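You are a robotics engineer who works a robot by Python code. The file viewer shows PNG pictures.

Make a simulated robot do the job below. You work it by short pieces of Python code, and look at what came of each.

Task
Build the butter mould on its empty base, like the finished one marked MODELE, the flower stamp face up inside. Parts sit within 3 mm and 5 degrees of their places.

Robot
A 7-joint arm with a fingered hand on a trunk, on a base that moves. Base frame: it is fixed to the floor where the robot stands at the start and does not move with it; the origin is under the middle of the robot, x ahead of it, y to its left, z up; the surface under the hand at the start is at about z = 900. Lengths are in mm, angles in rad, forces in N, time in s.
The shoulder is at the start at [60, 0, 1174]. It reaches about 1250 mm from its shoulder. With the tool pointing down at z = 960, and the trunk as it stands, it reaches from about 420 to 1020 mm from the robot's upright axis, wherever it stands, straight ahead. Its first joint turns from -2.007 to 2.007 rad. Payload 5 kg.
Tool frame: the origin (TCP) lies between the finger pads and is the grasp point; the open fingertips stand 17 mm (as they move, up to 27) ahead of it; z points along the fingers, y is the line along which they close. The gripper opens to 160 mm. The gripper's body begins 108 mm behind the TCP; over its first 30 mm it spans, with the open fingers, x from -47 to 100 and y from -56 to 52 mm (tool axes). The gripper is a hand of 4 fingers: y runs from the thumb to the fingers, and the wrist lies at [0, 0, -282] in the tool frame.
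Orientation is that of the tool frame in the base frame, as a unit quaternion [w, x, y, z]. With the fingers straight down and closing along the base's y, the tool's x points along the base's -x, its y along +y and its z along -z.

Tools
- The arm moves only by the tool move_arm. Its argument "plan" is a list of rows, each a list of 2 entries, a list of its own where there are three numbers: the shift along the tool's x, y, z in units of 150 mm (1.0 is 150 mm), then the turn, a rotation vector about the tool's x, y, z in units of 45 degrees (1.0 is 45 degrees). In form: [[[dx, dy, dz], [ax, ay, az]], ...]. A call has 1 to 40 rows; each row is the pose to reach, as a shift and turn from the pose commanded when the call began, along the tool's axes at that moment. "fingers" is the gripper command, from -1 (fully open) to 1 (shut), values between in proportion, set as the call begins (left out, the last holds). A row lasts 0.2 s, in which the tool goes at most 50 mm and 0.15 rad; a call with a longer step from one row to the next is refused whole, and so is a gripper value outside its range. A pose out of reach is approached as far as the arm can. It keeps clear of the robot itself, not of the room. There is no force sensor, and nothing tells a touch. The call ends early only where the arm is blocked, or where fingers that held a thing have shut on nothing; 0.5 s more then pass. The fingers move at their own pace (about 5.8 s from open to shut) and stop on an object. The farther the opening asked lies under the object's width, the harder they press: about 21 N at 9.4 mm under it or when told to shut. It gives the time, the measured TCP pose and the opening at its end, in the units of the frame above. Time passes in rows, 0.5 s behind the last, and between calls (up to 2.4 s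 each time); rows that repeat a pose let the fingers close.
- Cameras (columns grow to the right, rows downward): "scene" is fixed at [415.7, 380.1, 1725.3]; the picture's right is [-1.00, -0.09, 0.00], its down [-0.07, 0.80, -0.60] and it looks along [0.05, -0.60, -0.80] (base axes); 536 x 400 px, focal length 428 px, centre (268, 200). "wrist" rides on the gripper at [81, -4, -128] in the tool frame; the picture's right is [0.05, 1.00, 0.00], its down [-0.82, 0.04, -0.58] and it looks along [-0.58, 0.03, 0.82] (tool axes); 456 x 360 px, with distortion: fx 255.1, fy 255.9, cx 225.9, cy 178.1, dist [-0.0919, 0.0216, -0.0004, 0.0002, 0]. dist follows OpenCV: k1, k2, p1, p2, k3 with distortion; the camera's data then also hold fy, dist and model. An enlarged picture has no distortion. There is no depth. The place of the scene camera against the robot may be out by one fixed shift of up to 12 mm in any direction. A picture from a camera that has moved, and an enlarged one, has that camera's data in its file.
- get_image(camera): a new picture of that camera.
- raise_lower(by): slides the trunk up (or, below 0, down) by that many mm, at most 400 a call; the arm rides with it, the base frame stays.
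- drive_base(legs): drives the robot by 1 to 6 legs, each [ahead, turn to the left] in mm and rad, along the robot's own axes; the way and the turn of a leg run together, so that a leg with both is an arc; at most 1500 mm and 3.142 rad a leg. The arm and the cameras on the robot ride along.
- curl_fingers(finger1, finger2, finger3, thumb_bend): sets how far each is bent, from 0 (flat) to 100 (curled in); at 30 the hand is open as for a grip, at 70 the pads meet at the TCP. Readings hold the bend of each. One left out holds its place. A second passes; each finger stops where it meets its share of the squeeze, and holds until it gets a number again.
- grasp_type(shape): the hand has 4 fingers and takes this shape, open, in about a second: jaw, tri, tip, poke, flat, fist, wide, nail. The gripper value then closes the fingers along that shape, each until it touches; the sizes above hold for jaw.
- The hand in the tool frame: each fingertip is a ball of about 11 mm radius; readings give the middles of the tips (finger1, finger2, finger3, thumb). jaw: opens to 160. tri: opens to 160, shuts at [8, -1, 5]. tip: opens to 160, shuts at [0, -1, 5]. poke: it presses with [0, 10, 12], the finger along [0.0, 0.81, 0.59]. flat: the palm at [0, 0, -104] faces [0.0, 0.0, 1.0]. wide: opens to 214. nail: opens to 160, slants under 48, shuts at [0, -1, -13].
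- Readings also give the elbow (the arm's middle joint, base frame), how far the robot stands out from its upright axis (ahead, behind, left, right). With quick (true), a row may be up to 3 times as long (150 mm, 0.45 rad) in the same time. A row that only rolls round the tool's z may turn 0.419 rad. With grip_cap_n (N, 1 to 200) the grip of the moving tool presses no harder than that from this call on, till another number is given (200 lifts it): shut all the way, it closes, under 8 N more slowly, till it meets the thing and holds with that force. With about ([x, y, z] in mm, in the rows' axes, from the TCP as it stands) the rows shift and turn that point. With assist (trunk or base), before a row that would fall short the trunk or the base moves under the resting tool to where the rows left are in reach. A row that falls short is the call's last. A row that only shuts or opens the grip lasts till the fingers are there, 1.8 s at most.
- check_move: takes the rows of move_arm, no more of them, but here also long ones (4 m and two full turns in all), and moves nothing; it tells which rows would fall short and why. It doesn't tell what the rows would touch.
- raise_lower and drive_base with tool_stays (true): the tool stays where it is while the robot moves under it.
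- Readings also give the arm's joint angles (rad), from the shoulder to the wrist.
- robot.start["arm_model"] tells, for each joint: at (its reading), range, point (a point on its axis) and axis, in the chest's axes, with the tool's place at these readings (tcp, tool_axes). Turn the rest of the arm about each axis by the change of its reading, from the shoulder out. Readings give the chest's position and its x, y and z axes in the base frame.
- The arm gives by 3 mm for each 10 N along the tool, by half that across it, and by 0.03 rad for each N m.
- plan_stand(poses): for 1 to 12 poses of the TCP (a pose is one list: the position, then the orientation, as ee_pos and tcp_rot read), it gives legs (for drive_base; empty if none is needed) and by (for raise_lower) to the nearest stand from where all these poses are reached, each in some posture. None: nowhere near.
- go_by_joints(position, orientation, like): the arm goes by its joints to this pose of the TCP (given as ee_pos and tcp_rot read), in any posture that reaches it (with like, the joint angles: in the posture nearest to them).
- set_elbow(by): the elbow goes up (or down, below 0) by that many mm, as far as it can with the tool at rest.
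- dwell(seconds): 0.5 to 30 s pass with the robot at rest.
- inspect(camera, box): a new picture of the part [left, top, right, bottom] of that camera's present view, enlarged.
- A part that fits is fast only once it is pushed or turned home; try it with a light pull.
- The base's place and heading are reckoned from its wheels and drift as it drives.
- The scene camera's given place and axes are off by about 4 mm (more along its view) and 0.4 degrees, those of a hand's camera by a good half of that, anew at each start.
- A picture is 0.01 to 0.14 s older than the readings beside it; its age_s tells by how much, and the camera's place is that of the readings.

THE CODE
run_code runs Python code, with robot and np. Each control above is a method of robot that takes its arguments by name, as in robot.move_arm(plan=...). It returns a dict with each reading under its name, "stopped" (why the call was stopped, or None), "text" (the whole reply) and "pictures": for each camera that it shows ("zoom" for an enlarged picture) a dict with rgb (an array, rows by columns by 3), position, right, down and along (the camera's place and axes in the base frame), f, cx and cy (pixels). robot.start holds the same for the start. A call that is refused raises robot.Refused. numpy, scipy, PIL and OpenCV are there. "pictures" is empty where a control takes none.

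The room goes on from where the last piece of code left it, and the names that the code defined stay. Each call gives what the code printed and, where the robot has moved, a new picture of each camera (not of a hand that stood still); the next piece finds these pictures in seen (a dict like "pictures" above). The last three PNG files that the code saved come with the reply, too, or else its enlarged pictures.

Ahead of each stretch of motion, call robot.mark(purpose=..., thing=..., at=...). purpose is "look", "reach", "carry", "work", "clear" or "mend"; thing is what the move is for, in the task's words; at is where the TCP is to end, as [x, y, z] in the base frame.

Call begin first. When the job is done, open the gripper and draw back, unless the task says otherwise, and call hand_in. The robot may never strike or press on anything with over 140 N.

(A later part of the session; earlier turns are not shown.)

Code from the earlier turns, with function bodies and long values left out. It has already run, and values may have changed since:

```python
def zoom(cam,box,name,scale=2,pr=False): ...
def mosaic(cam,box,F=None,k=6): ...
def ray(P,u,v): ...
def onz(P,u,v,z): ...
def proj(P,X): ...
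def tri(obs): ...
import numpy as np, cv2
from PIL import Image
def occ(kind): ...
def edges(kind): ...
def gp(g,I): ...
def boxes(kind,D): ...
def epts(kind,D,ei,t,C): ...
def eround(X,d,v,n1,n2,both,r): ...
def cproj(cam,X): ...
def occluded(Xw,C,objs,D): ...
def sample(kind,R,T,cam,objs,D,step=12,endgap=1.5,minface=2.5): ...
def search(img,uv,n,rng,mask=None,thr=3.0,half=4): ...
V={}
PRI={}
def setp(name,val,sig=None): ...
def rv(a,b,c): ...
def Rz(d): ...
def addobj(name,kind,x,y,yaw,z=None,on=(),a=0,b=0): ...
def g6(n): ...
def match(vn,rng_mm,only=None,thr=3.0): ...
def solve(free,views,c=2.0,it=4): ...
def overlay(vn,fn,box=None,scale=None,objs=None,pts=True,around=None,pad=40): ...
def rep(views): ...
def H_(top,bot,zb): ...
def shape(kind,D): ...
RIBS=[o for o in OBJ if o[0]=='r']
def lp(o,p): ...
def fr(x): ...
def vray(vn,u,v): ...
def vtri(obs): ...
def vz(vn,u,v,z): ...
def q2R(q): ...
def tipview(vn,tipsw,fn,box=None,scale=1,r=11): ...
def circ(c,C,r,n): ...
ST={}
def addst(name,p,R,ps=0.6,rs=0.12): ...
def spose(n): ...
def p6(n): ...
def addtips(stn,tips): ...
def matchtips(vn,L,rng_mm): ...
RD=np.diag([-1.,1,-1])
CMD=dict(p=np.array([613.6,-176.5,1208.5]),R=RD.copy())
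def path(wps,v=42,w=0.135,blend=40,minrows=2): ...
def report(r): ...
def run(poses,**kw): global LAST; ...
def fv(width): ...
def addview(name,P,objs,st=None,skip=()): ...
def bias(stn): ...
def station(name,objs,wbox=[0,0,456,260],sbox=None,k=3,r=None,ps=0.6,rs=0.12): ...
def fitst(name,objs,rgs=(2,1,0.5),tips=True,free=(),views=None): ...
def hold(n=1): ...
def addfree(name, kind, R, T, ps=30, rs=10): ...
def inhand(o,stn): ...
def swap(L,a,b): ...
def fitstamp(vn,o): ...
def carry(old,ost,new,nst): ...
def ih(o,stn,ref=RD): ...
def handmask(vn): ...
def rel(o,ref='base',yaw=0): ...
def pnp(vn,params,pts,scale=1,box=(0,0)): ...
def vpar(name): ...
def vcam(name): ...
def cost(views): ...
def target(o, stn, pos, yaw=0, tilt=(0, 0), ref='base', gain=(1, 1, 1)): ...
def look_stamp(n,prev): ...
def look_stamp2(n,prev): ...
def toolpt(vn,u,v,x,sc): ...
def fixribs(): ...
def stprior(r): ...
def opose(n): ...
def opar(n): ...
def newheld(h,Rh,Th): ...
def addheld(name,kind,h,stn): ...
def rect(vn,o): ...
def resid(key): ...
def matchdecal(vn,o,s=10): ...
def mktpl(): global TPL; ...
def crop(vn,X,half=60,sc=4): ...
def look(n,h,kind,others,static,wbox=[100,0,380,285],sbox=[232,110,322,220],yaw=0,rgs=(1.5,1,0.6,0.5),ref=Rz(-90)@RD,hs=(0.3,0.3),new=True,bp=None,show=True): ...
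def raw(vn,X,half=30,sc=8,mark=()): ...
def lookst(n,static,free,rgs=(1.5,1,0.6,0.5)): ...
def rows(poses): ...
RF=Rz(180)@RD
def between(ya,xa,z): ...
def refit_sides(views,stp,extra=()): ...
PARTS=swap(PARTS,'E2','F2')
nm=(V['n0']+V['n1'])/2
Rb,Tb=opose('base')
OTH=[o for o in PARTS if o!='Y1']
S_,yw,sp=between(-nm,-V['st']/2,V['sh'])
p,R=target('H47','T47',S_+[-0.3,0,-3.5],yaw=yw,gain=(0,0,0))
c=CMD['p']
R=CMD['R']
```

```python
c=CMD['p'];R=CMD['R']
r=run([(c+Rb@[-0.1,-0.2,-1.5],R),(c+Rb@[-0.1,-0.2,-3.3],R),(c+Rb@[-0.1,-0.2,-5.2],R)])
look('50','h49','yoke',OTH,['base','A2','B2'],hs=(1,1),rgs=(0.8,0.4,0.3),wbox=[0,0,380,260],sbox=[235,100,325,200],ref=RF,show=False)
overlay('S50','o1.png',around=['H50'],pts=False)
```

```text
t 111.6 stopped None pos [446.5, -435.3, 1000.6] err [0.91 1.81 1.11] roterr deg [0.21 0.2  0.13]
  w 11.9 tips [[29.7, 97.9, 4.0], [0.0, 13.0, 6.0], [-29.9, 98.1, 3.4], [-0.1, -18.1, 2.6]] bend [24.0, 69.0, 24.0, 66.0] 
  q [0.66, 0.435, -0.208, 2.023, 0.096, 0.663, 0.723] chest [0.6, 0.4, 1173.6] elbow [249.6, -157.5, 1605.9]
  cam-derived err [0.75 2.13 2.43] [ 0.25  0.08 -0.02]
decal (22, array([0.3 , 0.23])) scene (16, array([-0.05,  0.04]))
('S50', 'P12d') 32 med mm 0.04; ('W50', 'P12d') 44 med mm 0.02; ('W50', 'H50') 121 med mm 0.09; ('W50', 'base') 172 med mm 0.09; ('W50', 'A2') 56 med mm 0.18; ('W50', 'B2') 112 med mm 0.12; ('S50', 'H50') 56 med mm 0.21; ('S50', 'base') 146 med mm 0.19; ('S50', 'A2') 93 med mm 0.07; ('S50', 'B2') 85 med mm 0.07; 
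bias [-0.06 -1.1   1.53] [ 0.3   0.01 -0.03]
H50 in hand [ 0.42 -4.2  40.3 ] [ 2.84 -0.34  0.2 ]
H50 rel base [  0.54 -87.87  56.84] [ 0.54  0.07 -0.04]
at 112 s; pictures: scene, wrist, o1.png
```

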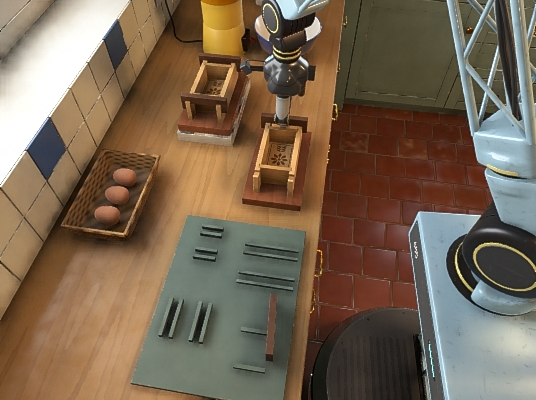

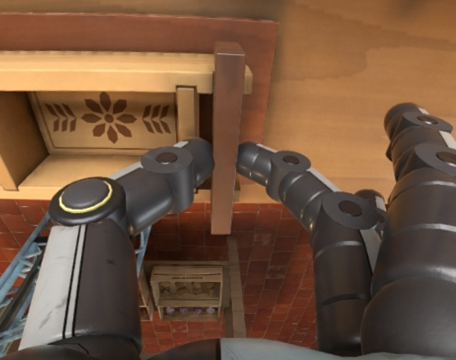

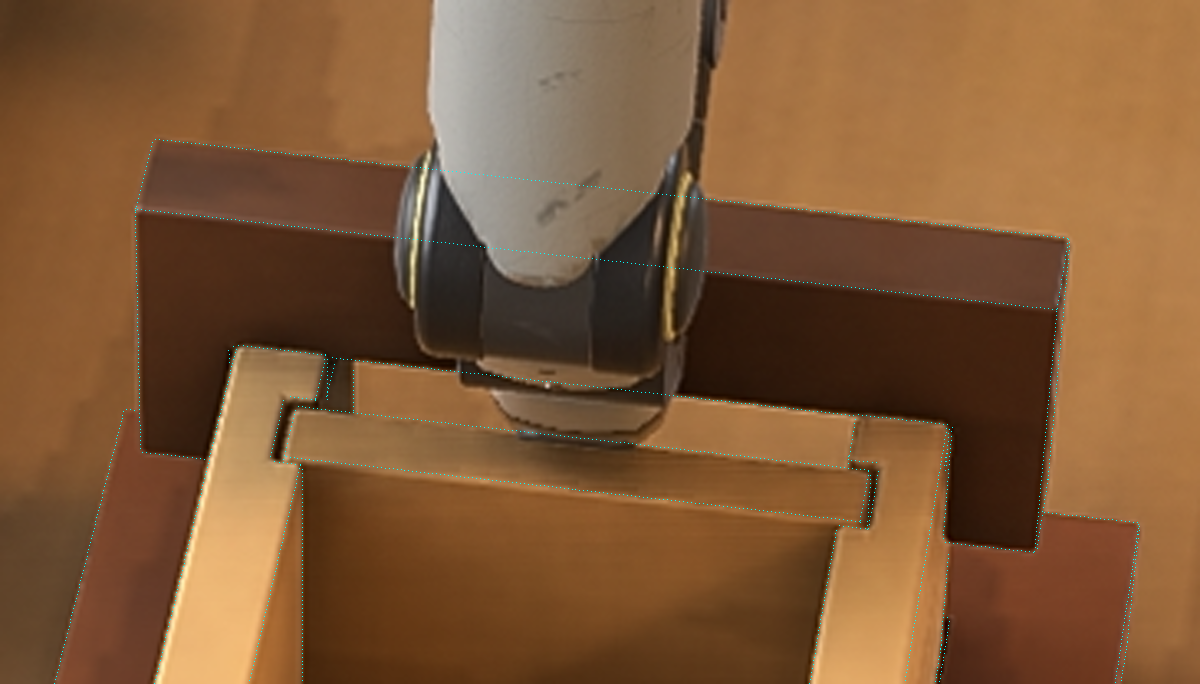

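```python
c=CMD['p'];R=CMD['R']
r=run([(c+Rb@[-0.1,-0.5,-1.0],R),(c+Rb@[-0.1,-0.5,-3],R),(c+Rb@[-0.1,-0.5,-4.6],R)])
look('51','h50','yoke',OTH,['base','A2','B2'],hs=(1,1),rgs=(1.2,0.6,0.3),wbox=[0,0,380,260],sbox=[235,100,325,200],ref=RF,show=False)
overlay('S51','o1.png',around=['H51'],pts=False)
```

```text
t 112.3 stopped None pos [445.9, -435.5, 1000.3] err [0.44 2.1  5.41] roterr deg [0.32 0.08 0.25]
  w 12.4 tips [[29.7, 97.9, 4.0], [-0.1, 14.3, 5.9], [-29.9, 98.1, 3.4], [0.1, -16.7, 2.9]] bend [24.0, 69.0, 24.0, 66.0] 
  q [0.663, 0.44, -0.206, 2.019, 0.099, 0.665, 0.717] chest [0.2, 0.8, 1173.7] elbow [252.6, -162.5, 1609.6]
  cam-derived err [0.82 2.08 6.31] [0.3  0.1  0.03]
decal (21, array([ 1.05, -0.85])) scene (16, array([-0.05,  0.04]))
('S51', 'P12d') 32 med mm 0.04; ('W51', 'P12d') 44 med mm 0.02; ('W51', 'H51') 120 med mm 0.09; ('W51', 'base') 170 med mm 0.09; ('W51', 'A2') 53 med mm 0.20; ('W51', 'B2') 111 med mm 0.10; ('S51', 'H51') 56 med mm 0.21; ('S51', 'base') 146 med mm 0.19; ('S51', 'A2') 93 med mm 0.07; ('S51', 'B2') 85 med mm 0.08; 
bias [ 0.15 -1.13  5.57] [ 0.37 -0.03  0.01]
H51 in hand [ 0.39 -4.73 40.08] [ 4.49 -0.35  0.2 ]
H51 rel base [  0.64 -87.79  56.48] [2.27 0.05 0.  ]
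at 112 s; pictures: scene, wrist, o1.png
```

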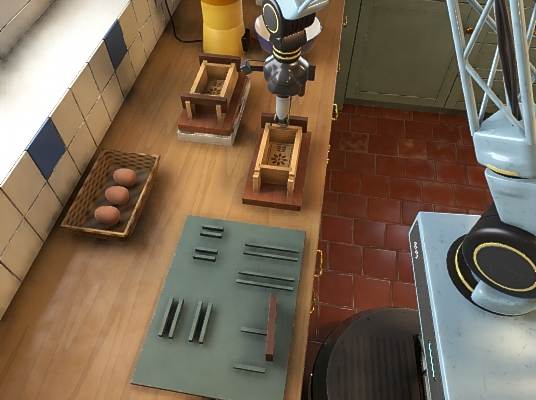

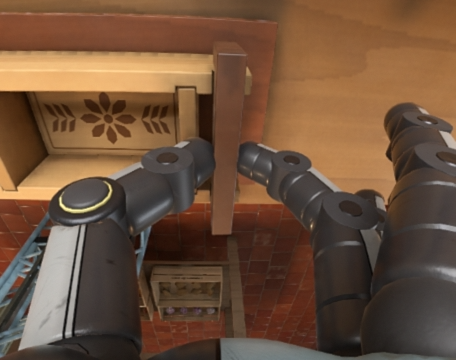

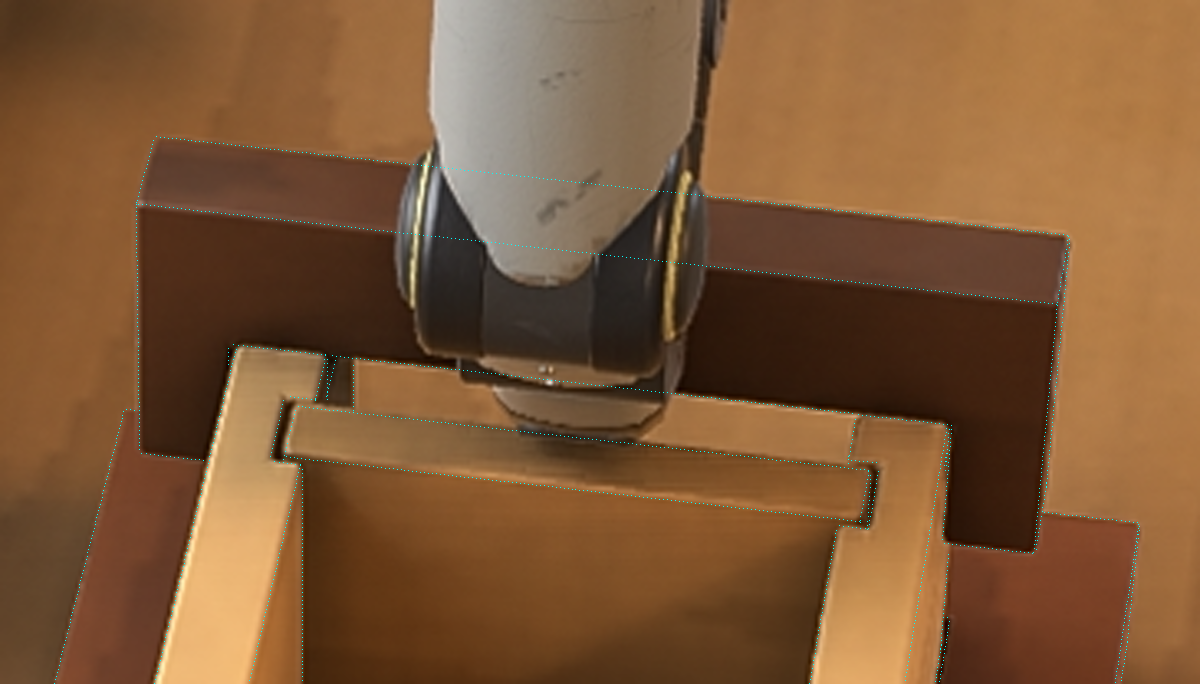

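```python
c=CMD['p'];R=CMD['R']
r=run([(c+[0,0,2.2],R),(c+[0,0,4.2],R)])
r=run(hold(1),fingers=fv(26))
addfree('K1','yoke',Rb,Tb+Rb@[0.4,-88.4,78.65-V['nd']-20.1]);PARTS=swap(PARTS,'Y1','K1')
station('52',PARTS+RIBS,wbox=[0,0,380,260],sbox=[235,100,325,200],ps=1.0);handmask('W52');handmask('S52')
lookst('52',['base','A2','B2'],['K1'],rgs=(1,0.6,0.4));rel('K1');overlay('S52','o1.png',around=['K1'],pts=False);overlay('W52','o2.png',pts=False,scale=0.9)
```

```text
t 113.1 stopped None pos [445.9, -435.9, 1000.8] err [0.44 1.7  1.71] roterr deg [0.32 0.2  0.25]
  w 12.2 tips [[29.7, 97.9, 4.0], [-0.1, 14.3, 5.9], [-29.9, 98.1, 3.4], [-0.1, -18.5, 3.7]] bend [24.0, 69.0, 24.0, 66.0] 
  q [0.66, 0.436, -0.208, 2.019, 0.096, 0.667, 0.719] chest [0.7, 0.4, 1173.4] elbow [251.2, -159.0, 1607.4]
t 114.6 stopped None pos [445.2, -436.1, 998.9] err [-0.26  1.5  -0.19] roterr deg [0.21 0.19 0.02]
  w 32.4 tips [[30.8, 122.4, -13.0], [-0.4, 24.8, 6.4], [-29.6, 122.5, -12.6], [-0.3, -32.0, 3.7]] bend [4.0, 64.0, 2.0, 61.0] 
  q [0.66, 0.438, -0.208, 2.023, 0.096, 0.661, 0.721] chest [0.7, 0.4, 1173.4] elbow [251.2, -159.0, 1607.4]
  cam-derived err [1.6  1.9  0.35] [0.17 0.19 0.01]
decal (20, array([ 0.2 , -0.56])) scene (16, array([-0.05,  0.04]))
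('S52', 'P12d') 32 med mm 0.04; ('W52', 'P12d') 40 med mm 0.02; ('W52', 'K1') 146 med mm 0.12; ('W52', 'base') 175 med mm 0.09; ('W52', 'A2') 53 med mm 0.37; ('W52', 'B2') 100 med mm 0.11; ('S52', 'K1') 56 med mm 0.20; ('S52', 'base') 146 med mm 0.20; ('S52', 'A2') 94 med mm 0.11; ('S52', 'B2') 84 med mm 0.09; 
bias [ 0.09 -0.44  0.89] [0.24 0.06 0.03]
K1 rel base [  0.54 -87.96  50.77] [-0.07 -0.06  0.05]
at 115 s; pictures: scene, wrist, o1.png, o2.png
```

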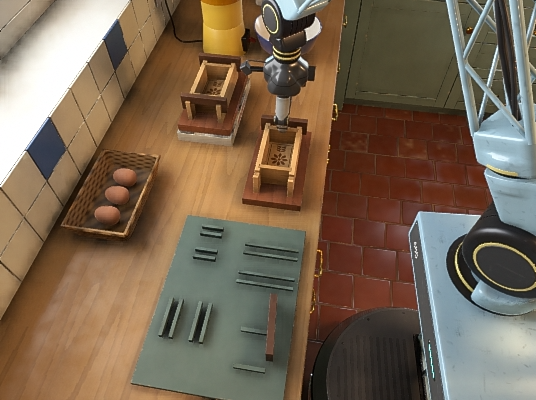

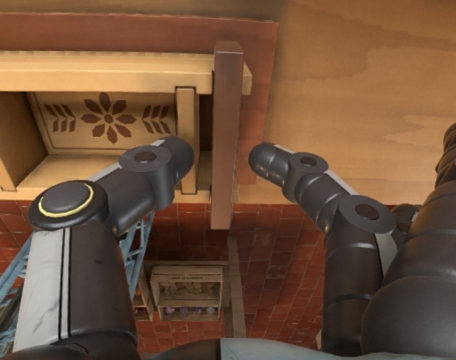

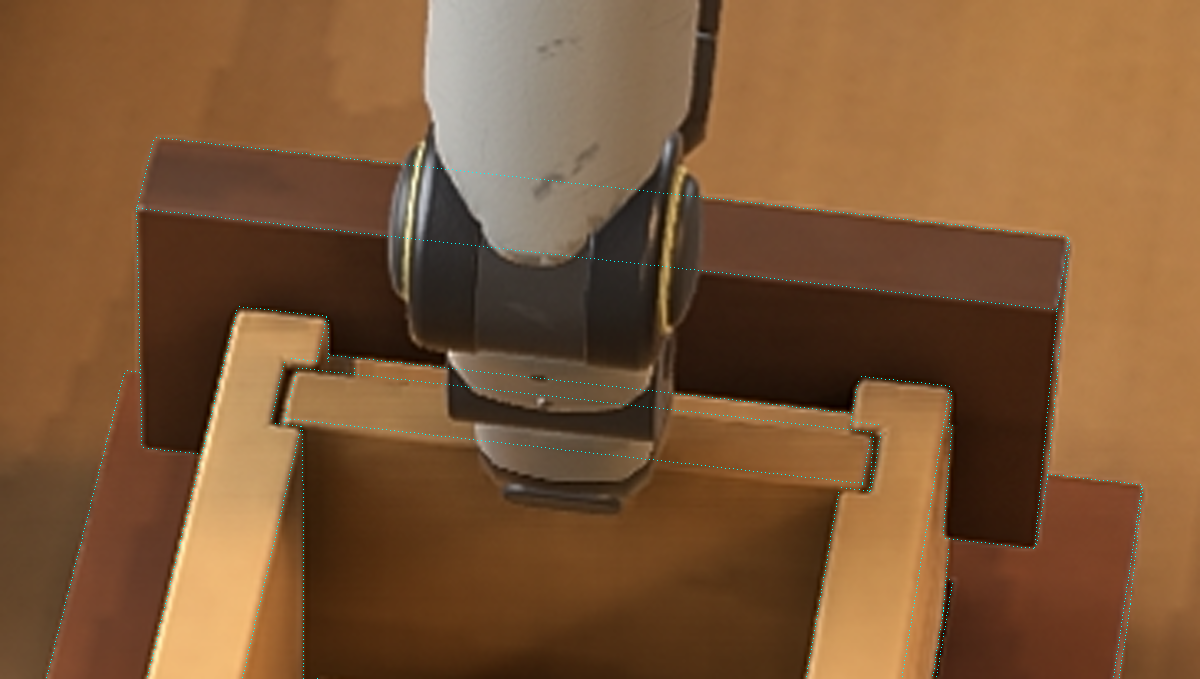

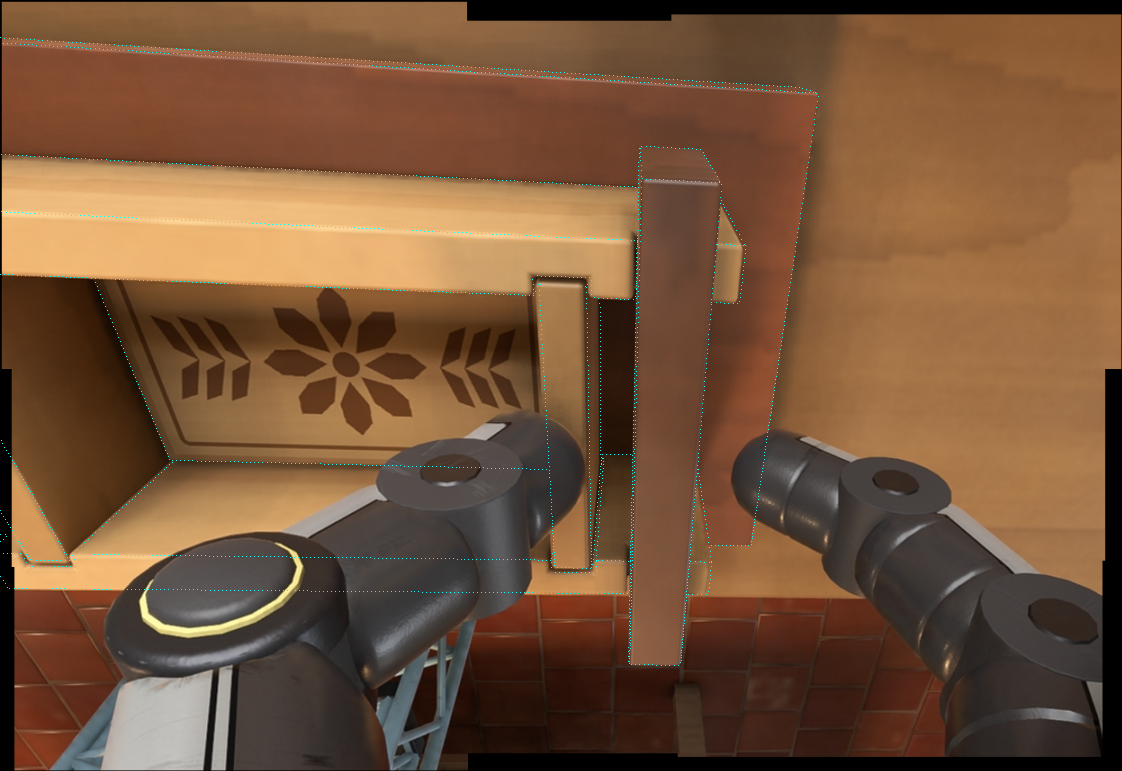

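```python
for rg in (0.6,0.5):
    solve(p6('T43')+opar('Y1')+opar('Y2'),['W43','S0']);match('W43',rg,['Y1','Y2']);match('S0',rg,['Y1','Y2'])
RY,TY=opose('Y2');print(TY,V['Y2.c'])
Rg=Rz(0.0)@RY@Rz(-180)@RD@rv(-3.3,0,0)
gY=TY+[0,0,V['yh']-4.0]-Rg@np.array([0,-1.8,4.4])
c=CMD['p'];R=CMD['R'];BP=np.array([1.2,0.6,1.5])
ps=path([(c+[0,0,45],R,25),(c+[0,90,60],Rz(18)@R),(gY+[0,-8,80],Rg),(gY+[0,0,24]-BP,Rg,22)],w=0.14)
print(len(ps),robot.check_move(plan=rows(ps+[(gY-BP,Rg)]))['text'])
```

```text
[436.58  77.39 909.56] 90.66695931146509
19 every row is in reach
fingertips at the last pose, as now bent (base frame): [[560.0, 109.0, 972.0], [462.0, 78.0, 947.0], [560.0, 49.0, 971.0], [408.0, 78.0, 945.0]]
at 115 s; pictures: scene, wrist
```

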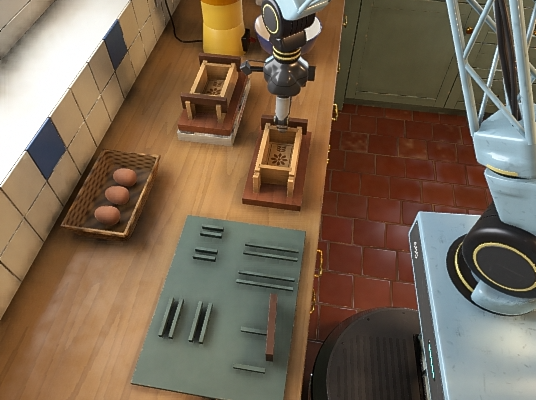

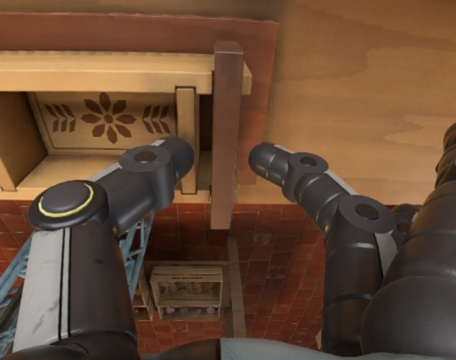

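```python
robot.mark(purpose='clear',thing='first yoke',at=(c+[0,0,40]).round(1).tolist())
r=run(path([(c+[0,0,40],R,22)]))
robot.mark(purpose='reach',thing='second yoke',at=gY.round(1).tolist())
ps=path([(c+[0,90,58],Rz(18)@R),(gY+[0,-8,80],Rg),(gY+[0,0,24]-BP,Rg,22)],w=0.14)
r=run(ps)
station('53',PARTS+RIBS,wbox=[0,0,380,260],ps=1.0);handmask('W53')
fitst('53',['Y2'],rgs=(4,3,2,1,0.6),tips=False,views=['W53'])
print((np.array([opose(n)[1] for n in ST['T53']['tips']])-TY)@RY);overlay('W53','o1.png',scale=0.9)
```

```text
t 115.8 stopped None pos [446.4, -434.9, 1039.4] err [0.94 2.7  0.31] roterr deg [0.09 0.08 0.02]
  w 26.6 tips [[29.9, 124.1, -15.2], [-0.4, 24.8, 6.4], [-29.6, 122.5, -12.6], [0.3, -24.8, 4.8]] bend [2.0, 64.0, 2.0, 64.0] 
  q [0.644, 0.38, -0.223, 2.0, 0.08, 0.738, 0.735] chest [0.7, 0.4, 1173.5] elbow [234.8, -140.5, 1619.0]
t 119.6 stopped None pos [439.0, 77.9, 975.4] err [2.07 1.09 0.85] roterr deg [-0.01 -0.26 -0.18]
  w 26.6 tips [[29.9, 124.1, -15.2], [-0.4, 24.8, 6.4], [-29.6, 122.5, -12.6], [0.3, -24.8, 4.8]] bend [2.0, 64.0, 2.0, 64.0] 
  q [0.091, 0.197, 0.321, 2.519, -0.204, 0.382, 0.403] chest [0.7, 0.8, 1173.8] elbow [197.7, 1.0, 1651.8]
  cam-derived err [ 1.02 -0.04  0.14] [-0.01 -0.25 -0.24]
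('W53', 'Y2') 139 med mm 0.22; 
st [ 0.54 -0.09 -0.2  -0.05  0.05 -0.08] bias [1.86 0.48 0.95] [-0.06 -0.2  -0.3 ]
[[  29.15 -125.3    88.66]
 [  -0.67  -27.35   61.07]
 [ -30.35 -123.55   86.03]
 [   0.29   22.25   59.64]]
at 120 s; pictures: scene, wrist, o1.png
```

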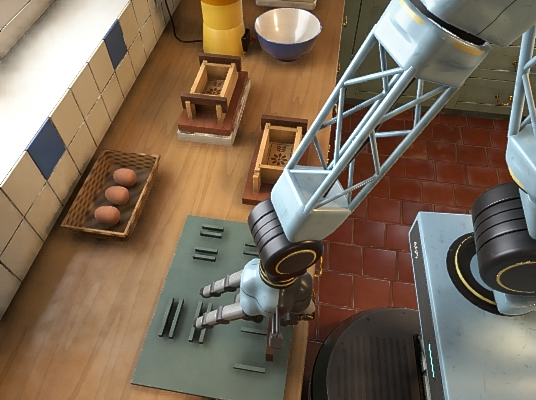

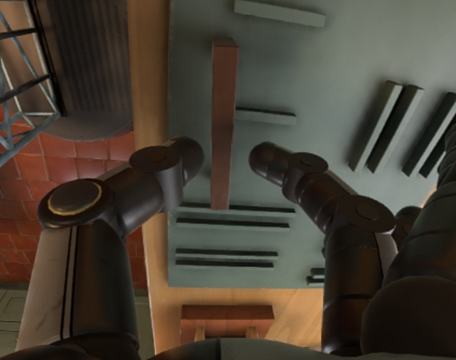

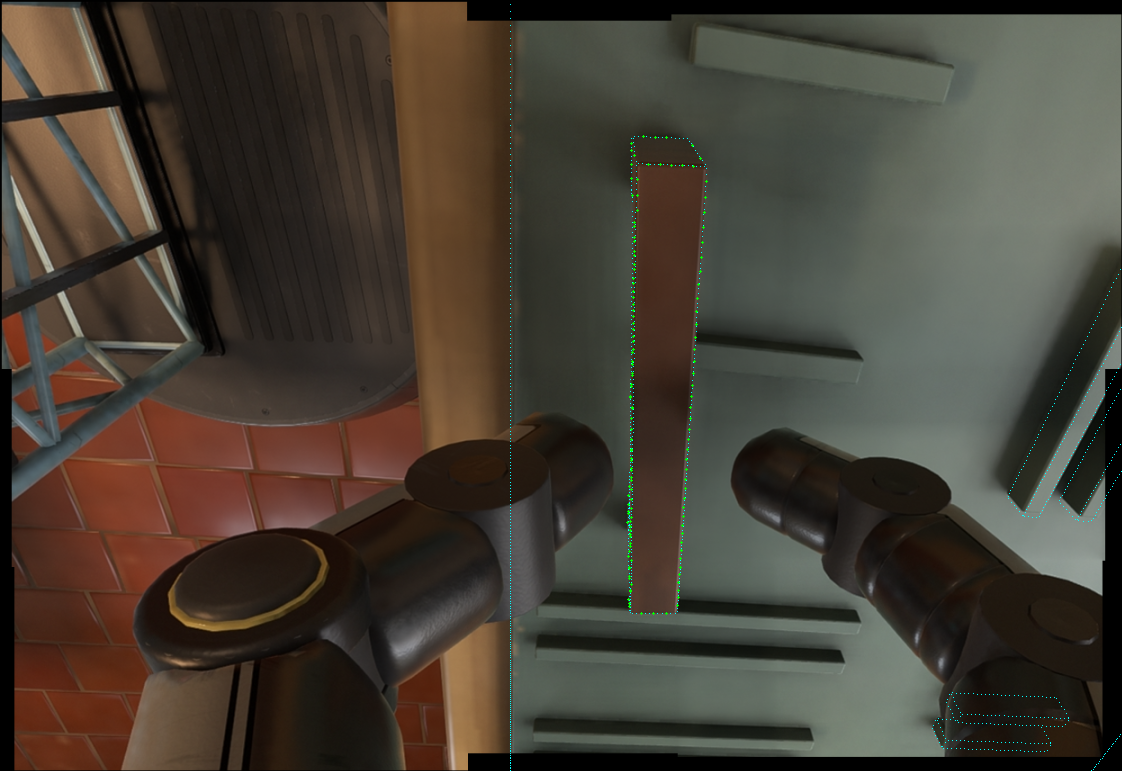

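```python
BP=np.array([1.6,0.4,1.1]);Rg=Rz(0.15)@Rg
gY=TY+[0,0,V['yh']-4.0]-Rg@np.array([0,-1.4,4.5])
r=run(path([(gY-BP,Rg,12)]))
station('54',PARTS+RIBS,wbox=[60,0,340,260],ps=1.0);handmask('W54')
fitst('54',['Y2'],rgs=(2,1,0.6),tips=False)
tp=(np.array([opose(n)[1] for n in ST['T54']['tips']])-TY)@RY;print(tp)
assert 3.8<V['yh']-tp[[1,3],2].mean()<7
r=run(hold(1),fingers=1)
addfree('Y55','yoke',RY,TY)
for k,s in dict(z=0.2,x=1,y=1).items(): PRI['Y55.'+k]=(V['Y55.'+k]+(0.1 if k=='z' else 0),s)
station('55',swap(PARTS,'Y2','Y55')+RIBS,wbox=[60,0,340,260],ps=1.0);handmask('W55')
fitst('55',['Y55'],rgs=(3,2,1,0.6,0.5),tips=False,free=p6('Y55'));rel('Y55','Y2')
R_,T_=opose('Y55');print((np.array([opose(n)[1] for n in ST['T55']['tips']])-T_)@R_);ih('Y55','T55',RF)
overlay('W55','o1.png',scale=0.9)
```

```text
t 120.6 stopped None pos [437.8, 79.2, 951.7] err [1.68 2.19 0.67] roterr deg [ 0.06 -0.02 -0.09]
  w 26.6 tips [[29.9, 124.1, -15.2], [-0.4, 24.8, 6.4], [-29.6, 122.5, -12.6], [0.3, -24.8, 4.8]] bend [2.0, 64.0, 2.0, 64.0] 
  q [0.049, 0.255, 0.283, 2.529, -0.265, 0.321, 0.459] chest [0.6, 0.6, 1173.8] elbow [225.8, 4.4, 1649.9]
  cam-derived err [0.06 1.26 2.09] [-0.   -0.05 -0.1 ]
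('W54', 'Y2') 154 med mm 0.09; 
st [-0.1   0.34 -0.38 -0.02  0.05  0.07] bias [1.24 1.2  0.82] [-0.01  0.   -0.03]
[[  30.97 -123.75   64.59]
 [   0.46  -25.92   37.33]
 [ -28.53 -122.42   61.92]
 [   1.06   23.69   36.07]]
t 122.3 stopped None pos [438.0, 79.3, 951.5] err [1.88 2.29 0.47] roterr deg [-0.02 -0.1  -0.01]
  w 10.3 tips [[29.9, 110.4, -4.5], [-0.3, 15.9, 5.5], [-30.0, 107.6, -2.5], [0.2, -15.4, 3.5]] bend [13.0, 68.0, 16.0, 68.0] 
  q [0.047, 0.255, 0.281, 2.529, -0.265, 0.319, 0.461] chest [0.7, 0.6, 1173.8] elbow [225.6, 2.0, 1643.7]
  cam-derived err [0.36 1.31 1.94] [-0.01 -0.08 -0.12]
('W55', 'Y55') 127 med mm 0.05; 
st [-0.26  0.14 -1.17  0.    0.   -0.  ] bias [ 1.18  1.03 -0.03] [-0.01 -0.08 -0.09]
Y55 rel Y2 [-0.14 -0.25  0.15] [ 0.91 -0.03  0.15]
[[  30.54 -109.62   54.02]
 [   0.47  -16.08   37.  ]
 [ -29.36 -106.88   51.87]
 [   1.02   15.28   36.66]]
Y55 in hand [-0.77 -2.91 41.2 ] [ 4.29  0.05 -0.09]
at 122 s; pictures: scene, wrist, o1.png
```

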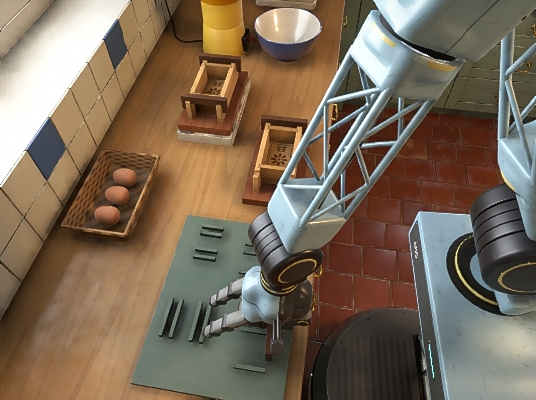

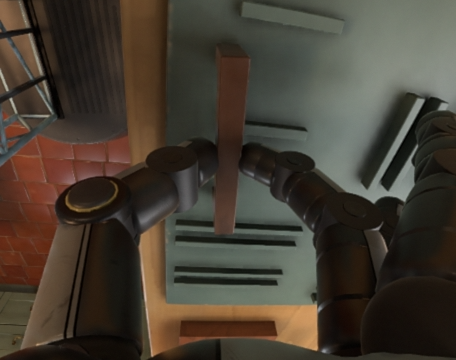

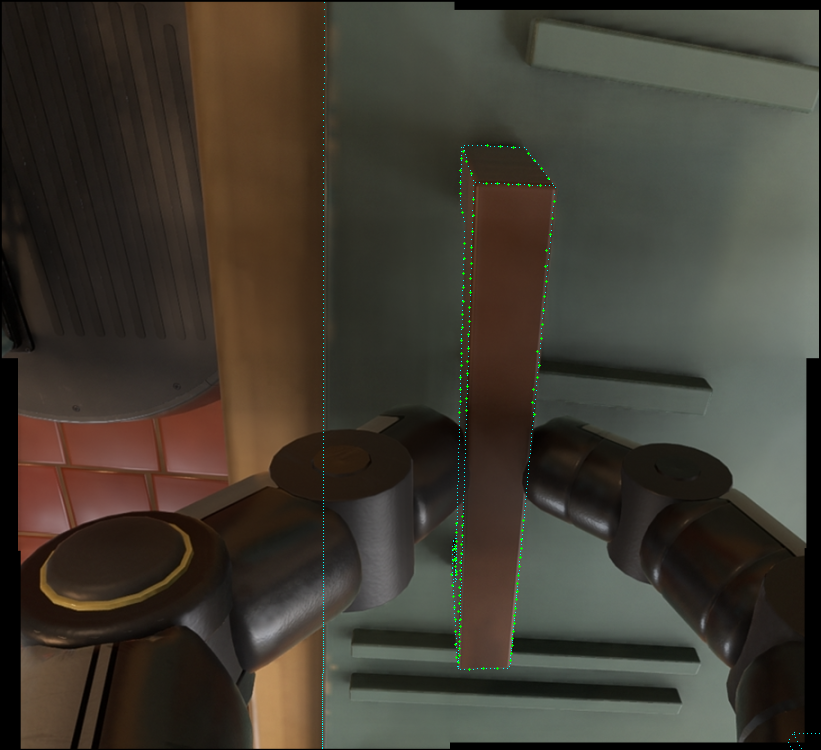

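```python
refit_sides(['W52','S52'],p6('T52'),['K1'])
S_,yw,sp=between(nm,-V['st']/2,V['sh']);print(S_,yw,sp)
Rh,Th=inhand('Y55','T55');Rh=rv(-0.5,0,0)@Rh@Rz(180);Th=Th+[0,0.3,-0.3];newheld('hY2',Rh,Th)
Rb,Tb=opose('base');BP=np.array([0.8,1.1,0.8]);Rt=Rb@Rz(yw)@Rh.T;pt=Tb+Rb@(S_+[0,0,7])-Rt@Th-BP
robot.mark(purpose='carry',thing='second yoke',at=(pt-[0,0,29]).round(1).tolist())
c=CMD['p'];R=CMD['R']
ps=path([(c+[0,0,15],R,10),(c+[5,-5,80],R,34),(pt+[5,40,30],Rt,42),(pt,Rt,20)])
t=robot.check_move(plan=rows(ps))['text'];print(len(ps),t);assert 'every row' in t
r=run(ps)
OTH=[o for o in PARTS if o!='Y2']
look('56','hY2','yoke',OTH,['base','A2','B2'],hs=(2,2),rgs=(2,1,0.6,0.5),wbox=[0,0,380,260],sbox=[235,120,325,215],ref=RD)
```

```text
A2 rel base [-40.26   0.5   16.8 ] [ 0.   -0.06  0.19]
B2 rel base [40.33  0.47 17.  ] [-0.01  0.12  0.04]
K1 rel base [  0.54 -87.92  50.77] [-0.02  0.01 -0.04]
[-0.11 88.72 78.64] 0.0019796093191733963 93.10313483233156
19 every row is in reach
fingertips at the last pose, as now bent (base frame): [[437.0, -147.0, 1041.0], [460.0, -243.0, 1025.0], [497.0, -155.0, 1039.0], [457.0, -275.0, 1025.0]]
t 126.5 stopped None pos [457.8, -260.9, 1028.0] err [ 0.03 -0.18 -1.57] roterr deg [0.12 0.19 0.07]
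  w 10.2 tips [[29.8, 95.6, 4.4], [-0.3, 15.9, 5.5], [-29.6, 94.2, 4.3], [0.2, -15.4, 3.5]] bend [27.0, 68.0, 27.0, 68.0] 
  q [0.749, 0.257, 0.152, 2.224, 0.033, 0.698, -2.119] chest [0.8, 0.4, 1173.8] elbow [187.0, -110.1, 1648.7]
  cam-derived err [ 1.5  -0.46  0.9 ] [ 0.03 -0.04 -0.01]
decal (23, array([ 0.73, -0.35])) scene None
('W56', 'P12d') 46 med mm 0.02; ('W56', 'H56') 125 med mm 0.05; ('W56', 'base') 169 med mm 0.12; ('W56', 'A2') 67 med mm 0.06; ('W56', 'B2') 46 med mm 0.14; ('S56', 'H56') 23 med mm 0.09; ('S56', 'base') 162 med mm 0.12; ('S56', 'A2') 41 med mm 0.14; 
bias [ 0.34  0.72 -0.34] [ 0.05 -0.06 -0.06]
H56 in hand [-0.64 -2.85 41.17] [4.47 0.24 0.  ]
H56 rel base [-0.63 88.13 84.22] [-0.62  0.14 -0.14]
at 126 s; pictures: scene, wrist, o1.png, o2.png
```

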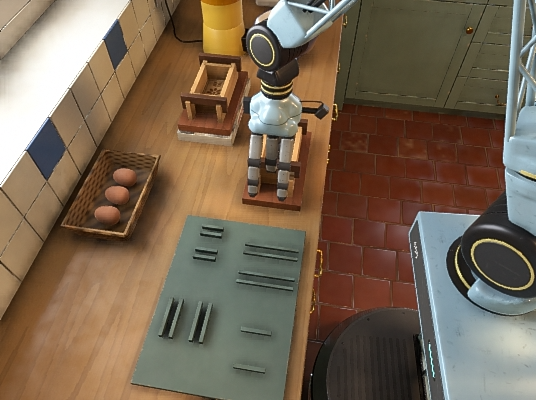

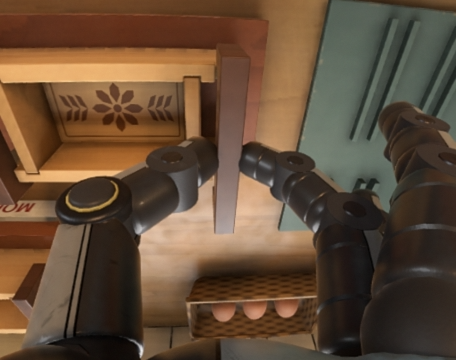

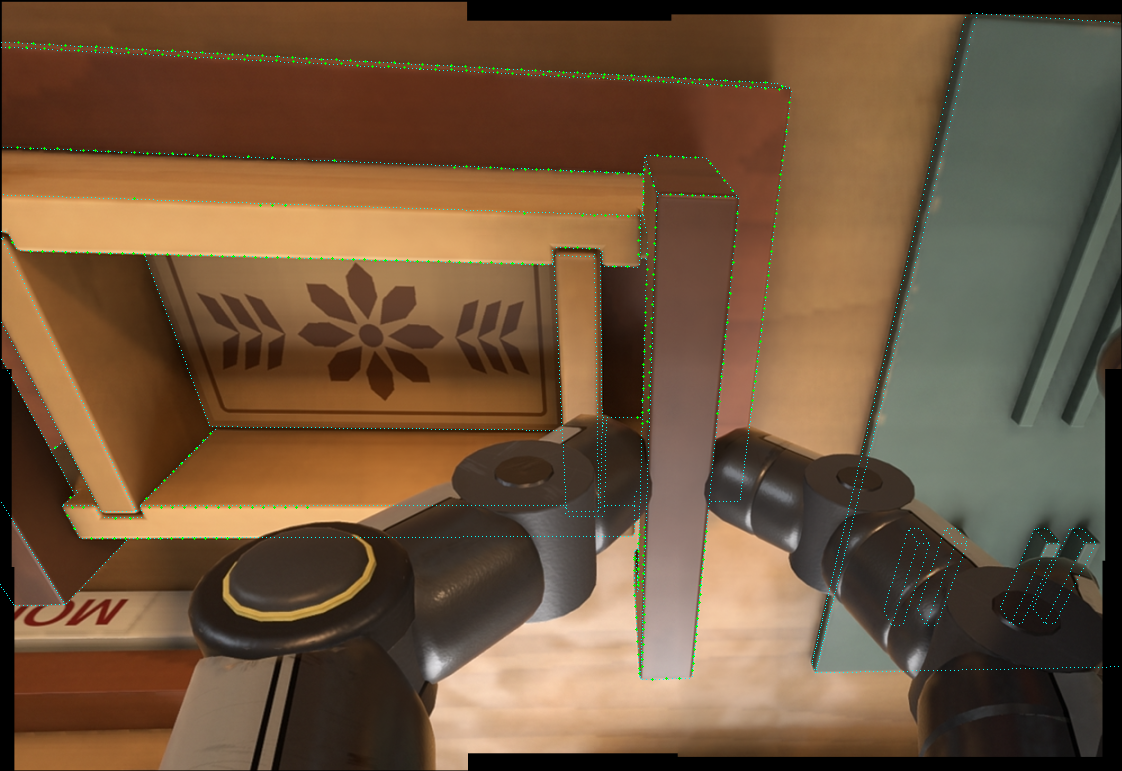

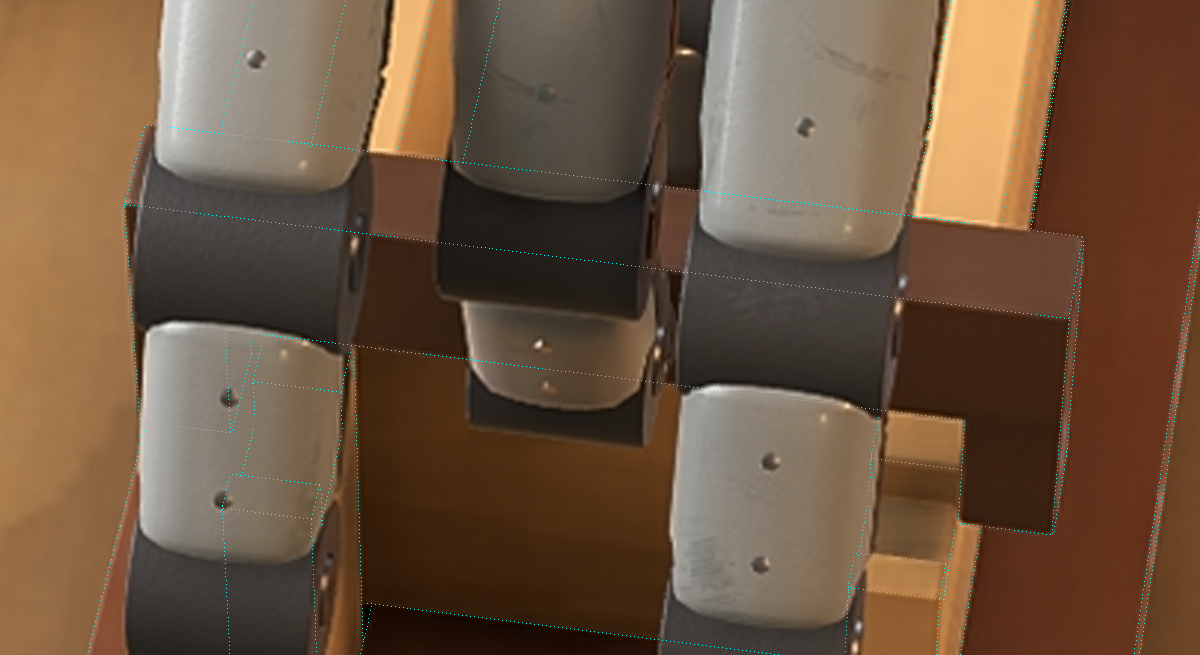

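```python
refit_sides(['W52','S52','W56','S56'],p6('T52')+p6('T56')+p6('h56'));rel('H56')
S_,yw,sp=between(nm,-V['st']/2,V['sh']);print(S_,yw,sp)
BP=bias('T56')[0]
p,R=target('H56','T56',S_+[-0.8,-0.1,3.0],yaw=yw,tilt=(0,-2.5),gain=(0,1,1))
r=run(path([(p,R,2)]))
look('57','h56','yoke',OTH,['base','A2','B2'],hs=(0.3,0.3),rgs=(1,0.6,0.4),wbox=[0,0,380,260],sbox=[235,120,325,215],ref=RD,show=False)
overlay('S57','o1.png',around=['H57'],pts=False)
```

```text
A2 rel base [-40.23   0.42  16.78] [-0.01 -0.1   0.2 ]
B2 rel base [40.32  0.43 17.11] [-0.04  0.16  0.05]
H56 rel base [-0.66 88.17 84.26] [-0.64  0.15 -0.14]
[-0.12 88.68 78.65] 0.04219344725489318 93.14421818022865
t 127.5 stopped None pos [455.9, -258.1, 1028.0] err [0.26 2.05 1.11] roterr deg [ 0.22 -0.03 -0.33]
  w 10.2 tips [[29.8, 95.6, 4.4], [-0.3, 15.9, 5.5], [-29.6, 94.2, 4.3], [0.2, -15.4, 3.5]] bend [27.0, 68.0, 27.0, 68.0] 
  q [0.775, 0.237, 0.162, 2.258, 0.075, 0.644, -2.171] chest [0.6, 0.6, 1173.8] elbow [181.7, -107.4, 1648.5]
  cam-derived err [1.57 0.91 0.98] [ 0.11 -0.05 -0.38]
decal (22, array([-0.08, -0.29])) scene None
('W57', 'P12d') 44 med mm 0.03; ('W57', 'H57') 127 med mm 0.07; ('W57', 'base') 169 med mm 0.11; ('W57', 'A2') 66 med mm 0.07; ('W57', 'B2') 46 med mm 0.07; ('S57', 'H57') 18 med mm 0.09; ('S57', 'base') 159 med mm 0.13; ('S57', 'A2') 19 med mm 0.02; 
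bias [0.42 1.56 0.47] [ 0.08 -0.07 -0.36]
H57 in hand [-0.68 -2.83 41.21] [ 4.46  0.32 -0.  ]
H57 rel base [-0.82 89.4  82.39] [-0.59 -2.44 -0.26]
at 127 s; pictures: scene, wrist, o1.png
```

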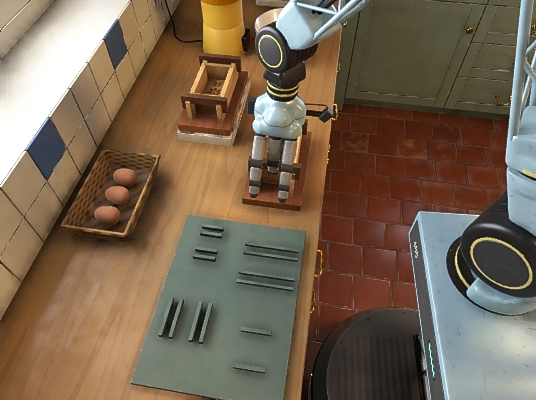

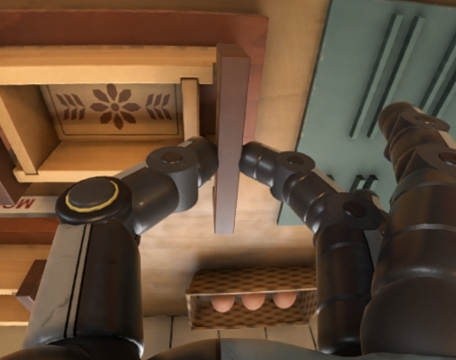

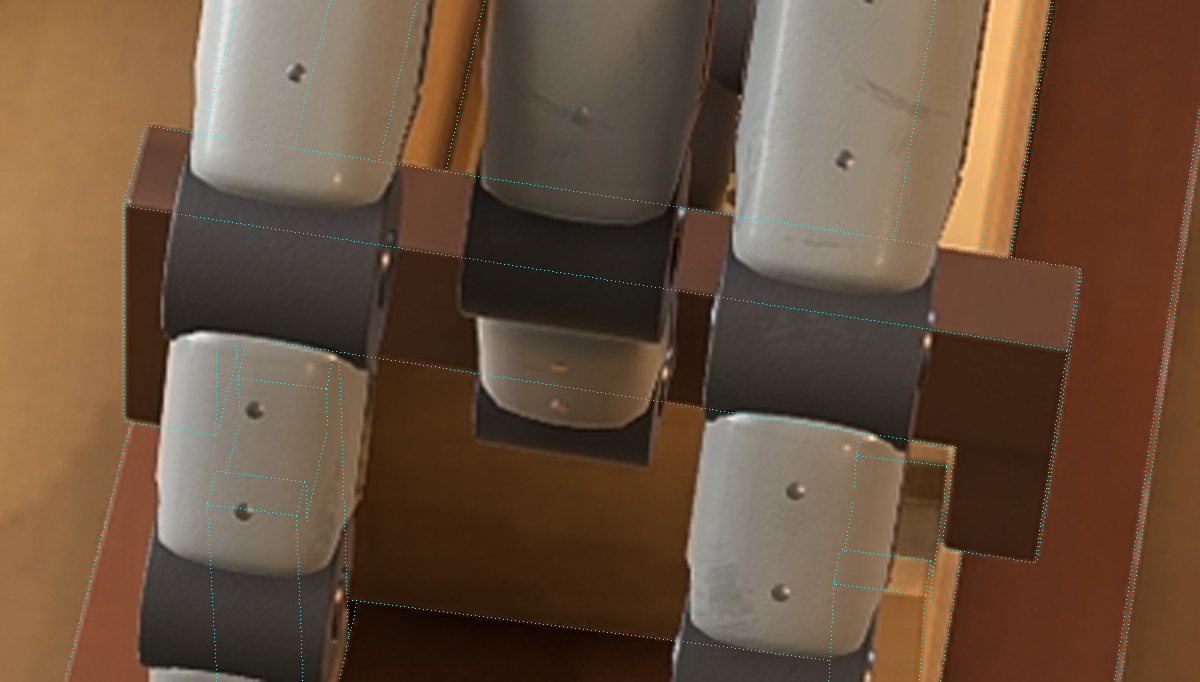

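```python
T_=lambda x,z,t=-2.44:target('H57','T57',[x,88.6,z],yaw=yw,tilt=(0,t),gain=(0,1,1))
r=run([T_(-0.65,81),T_(-0.65,77.5),T_(-0.65,73),T_(-0.65,69.8),T_(0.35,69.5),T_(0.35,67.8),T_(0.35,65.5)])
look('58','h57','yoke',OTH,['base','A2','B2'],hs=(1,1),rgs=(2,1,0.6,0.4),wbox=[0,0,380,260],sbox=[235,120,325,215],ref=RD,show=False)
overlay('S58','o1.png',around=['H58'],pts=False,pad=70)
```

```text
t 129.2 stopped None pos [456.4, -260.5, 1010.8] err [-0.35  0.55  0.79] roterr deg [ 0.21 -0.05 -0.07]
  w 10.2 tips [[29.8, 95.6, 4.4], [-0.3, 15.9, 5.5], [-29.6, 94.2, 4.3], [0.2, -15.4, 3.5]] bend [27.0, 68.0, 27.0, 68.0] 
  q [0.777, 0.271, 0.162, 2.264, 0.07, 0.607, -2.178] chest [0.7, 0.5, 1173.8] elbow [189.7, -116.1, 1643.7]
  cam-derived err [1.36 0.79 1.44] [ 0.15 -0.02 -0.08]
decal (20, array([-0.02,  0.07])) scene None
('W58', 'P12d') 40 med mm 0.04; ('W58', 'H58') 122 med mm 0.05; ('W58', 'base') 156 med mm 0.07; ('W58', 'A2') 85 med mm 0.09; ('W58', 'B2') 52 med mm 0.08; ('S58', 'H58') 12 med mm 0.19; ('S58', 'base') 144 med mm 0.14; ('S58', 'A2') 16 med mm 0.02; 
bias [0.08 0.92 0.87] [ 0.18 -0.1  -0.1 ]
H58 in hand [-0.71 -2.87 41.4 ] [4.56 0.33 0.04]
H58 rel base [ 0.11 87.99 65.71] [-0.58 -2.45  0.27]
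at 129 s; pictures: scene, wrist, o1.png
```

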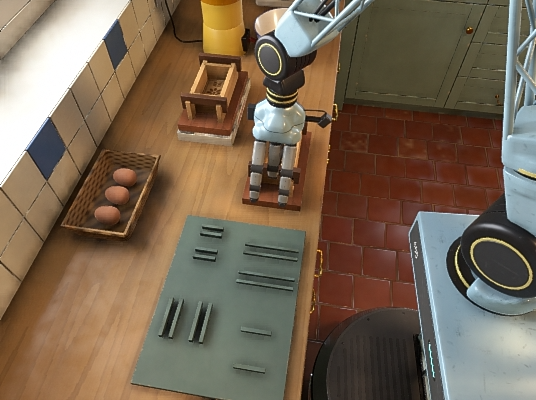

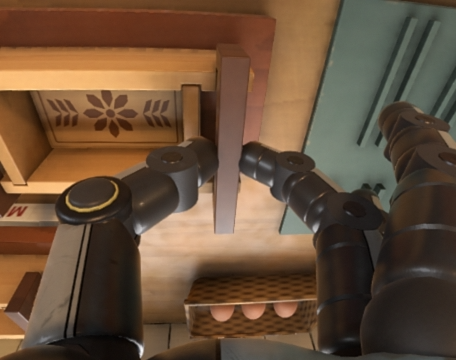

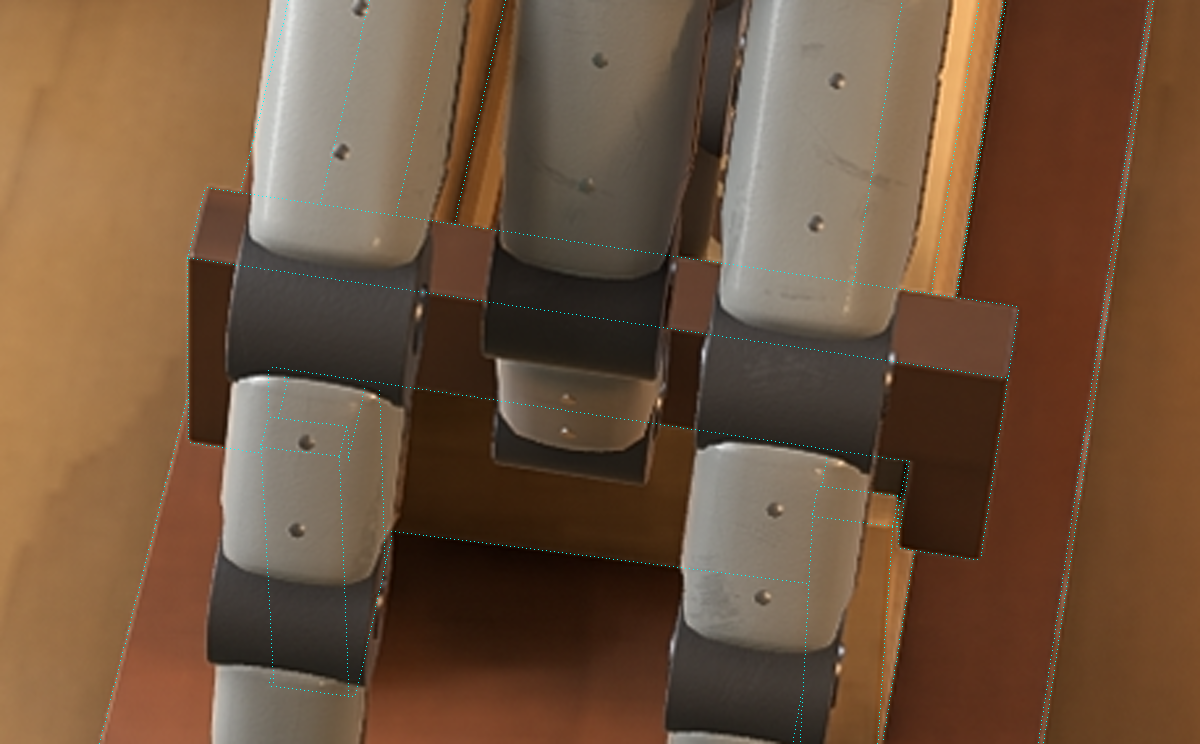

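```python
T_=lambda x,z,t:target('H58','T58',[x,88.5,z],yaw=0.15,tilt=(0,t),gain=(0,1,1))
r=run([T_(0.1,64.8,-1.8),T_(0,63.2,-0.9),T_(-0.1,61.8,0),T_(-0.1,60.4,0)])
look('59','h58','yoke',OTH,['base','A2','B2'],hs=(1,1),rgs=(2,1,0.6,0.4),wbox=[0,0,380,260],sbox=[235,120,325,215],ref=RD,show=False)
refit_sides(['W59','S59'],p6('T59')+p6('h59'));rel('H59');print(between(nm,-V['st']/2,V['sh']))
overlay('W59','o1.png',box=[500,100,950,400],pts=False)
```

```text
t 130.3 stopped None pos [457.8, -259.4, 1005.4] err [-0.55  1.26  0.62] roterr deg [-0.25 -0.19  0.01]
  w 10.2 tips [[29.8, 95.6, 4.4], [-0.3, 15.9, 5.5], [-29.6, 94.2, 4.3], [0.2, -15.4, 3.5]] bend [27.0, 68.0, 27.0, 68.0] 
  q [0.744, 0.291, 0.147, 2.244, 0.03, 0.632, -2.126] chest [0.5, 0.4, 1173.8] elbow [197.9, -117.4, 1639.2]
  cam-derived err [0.22 0.02 1.27] [-0.16 -0.39 -0.07]
decal (21, array([-0.37, -0.3 ])) scene None
('W59', 'P12d') 42 med mm 0.03; ('W59', 'H59') 122 med mm 0.07; ('W59', 'base') 160 med mm 0.06; ('W59', 'A2') 85 med mm 0.05; ('W59', 'B2') 54 med mm 0.12; ('S59', 'H59') 22 med mm 0.13; ('S59', 'base') 135 med mm 0.16; ('S59', 'A2') 36 med mm 0.04; 
bias [0.08 1.38 0.95] [-0.2 -0.4 -0. ]
H59 in hand [-0.68 -2.84 41.38] [4.49 0.28 0.02]
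H59 rel base [ 0.07 88.74 60.51] [-0.86 -0.37  0.29]
A2 rel base [-40.24   0.48  16.76] [-0.   -0.03  0.24]
B2 rel base [40.33  0.38 17.14] [-0.04  0.34 -0.1 ]
H59 rel base [ 0.09 88.75 60.52] [-0.87 -0.35  0.28]
(array([ 0.1 , 88.67, 78.65]), np.float64(-0.032915957096143714), np.float64(93.57821686461457))
at 130 s; pictures: scene, wrist, o1.png
```

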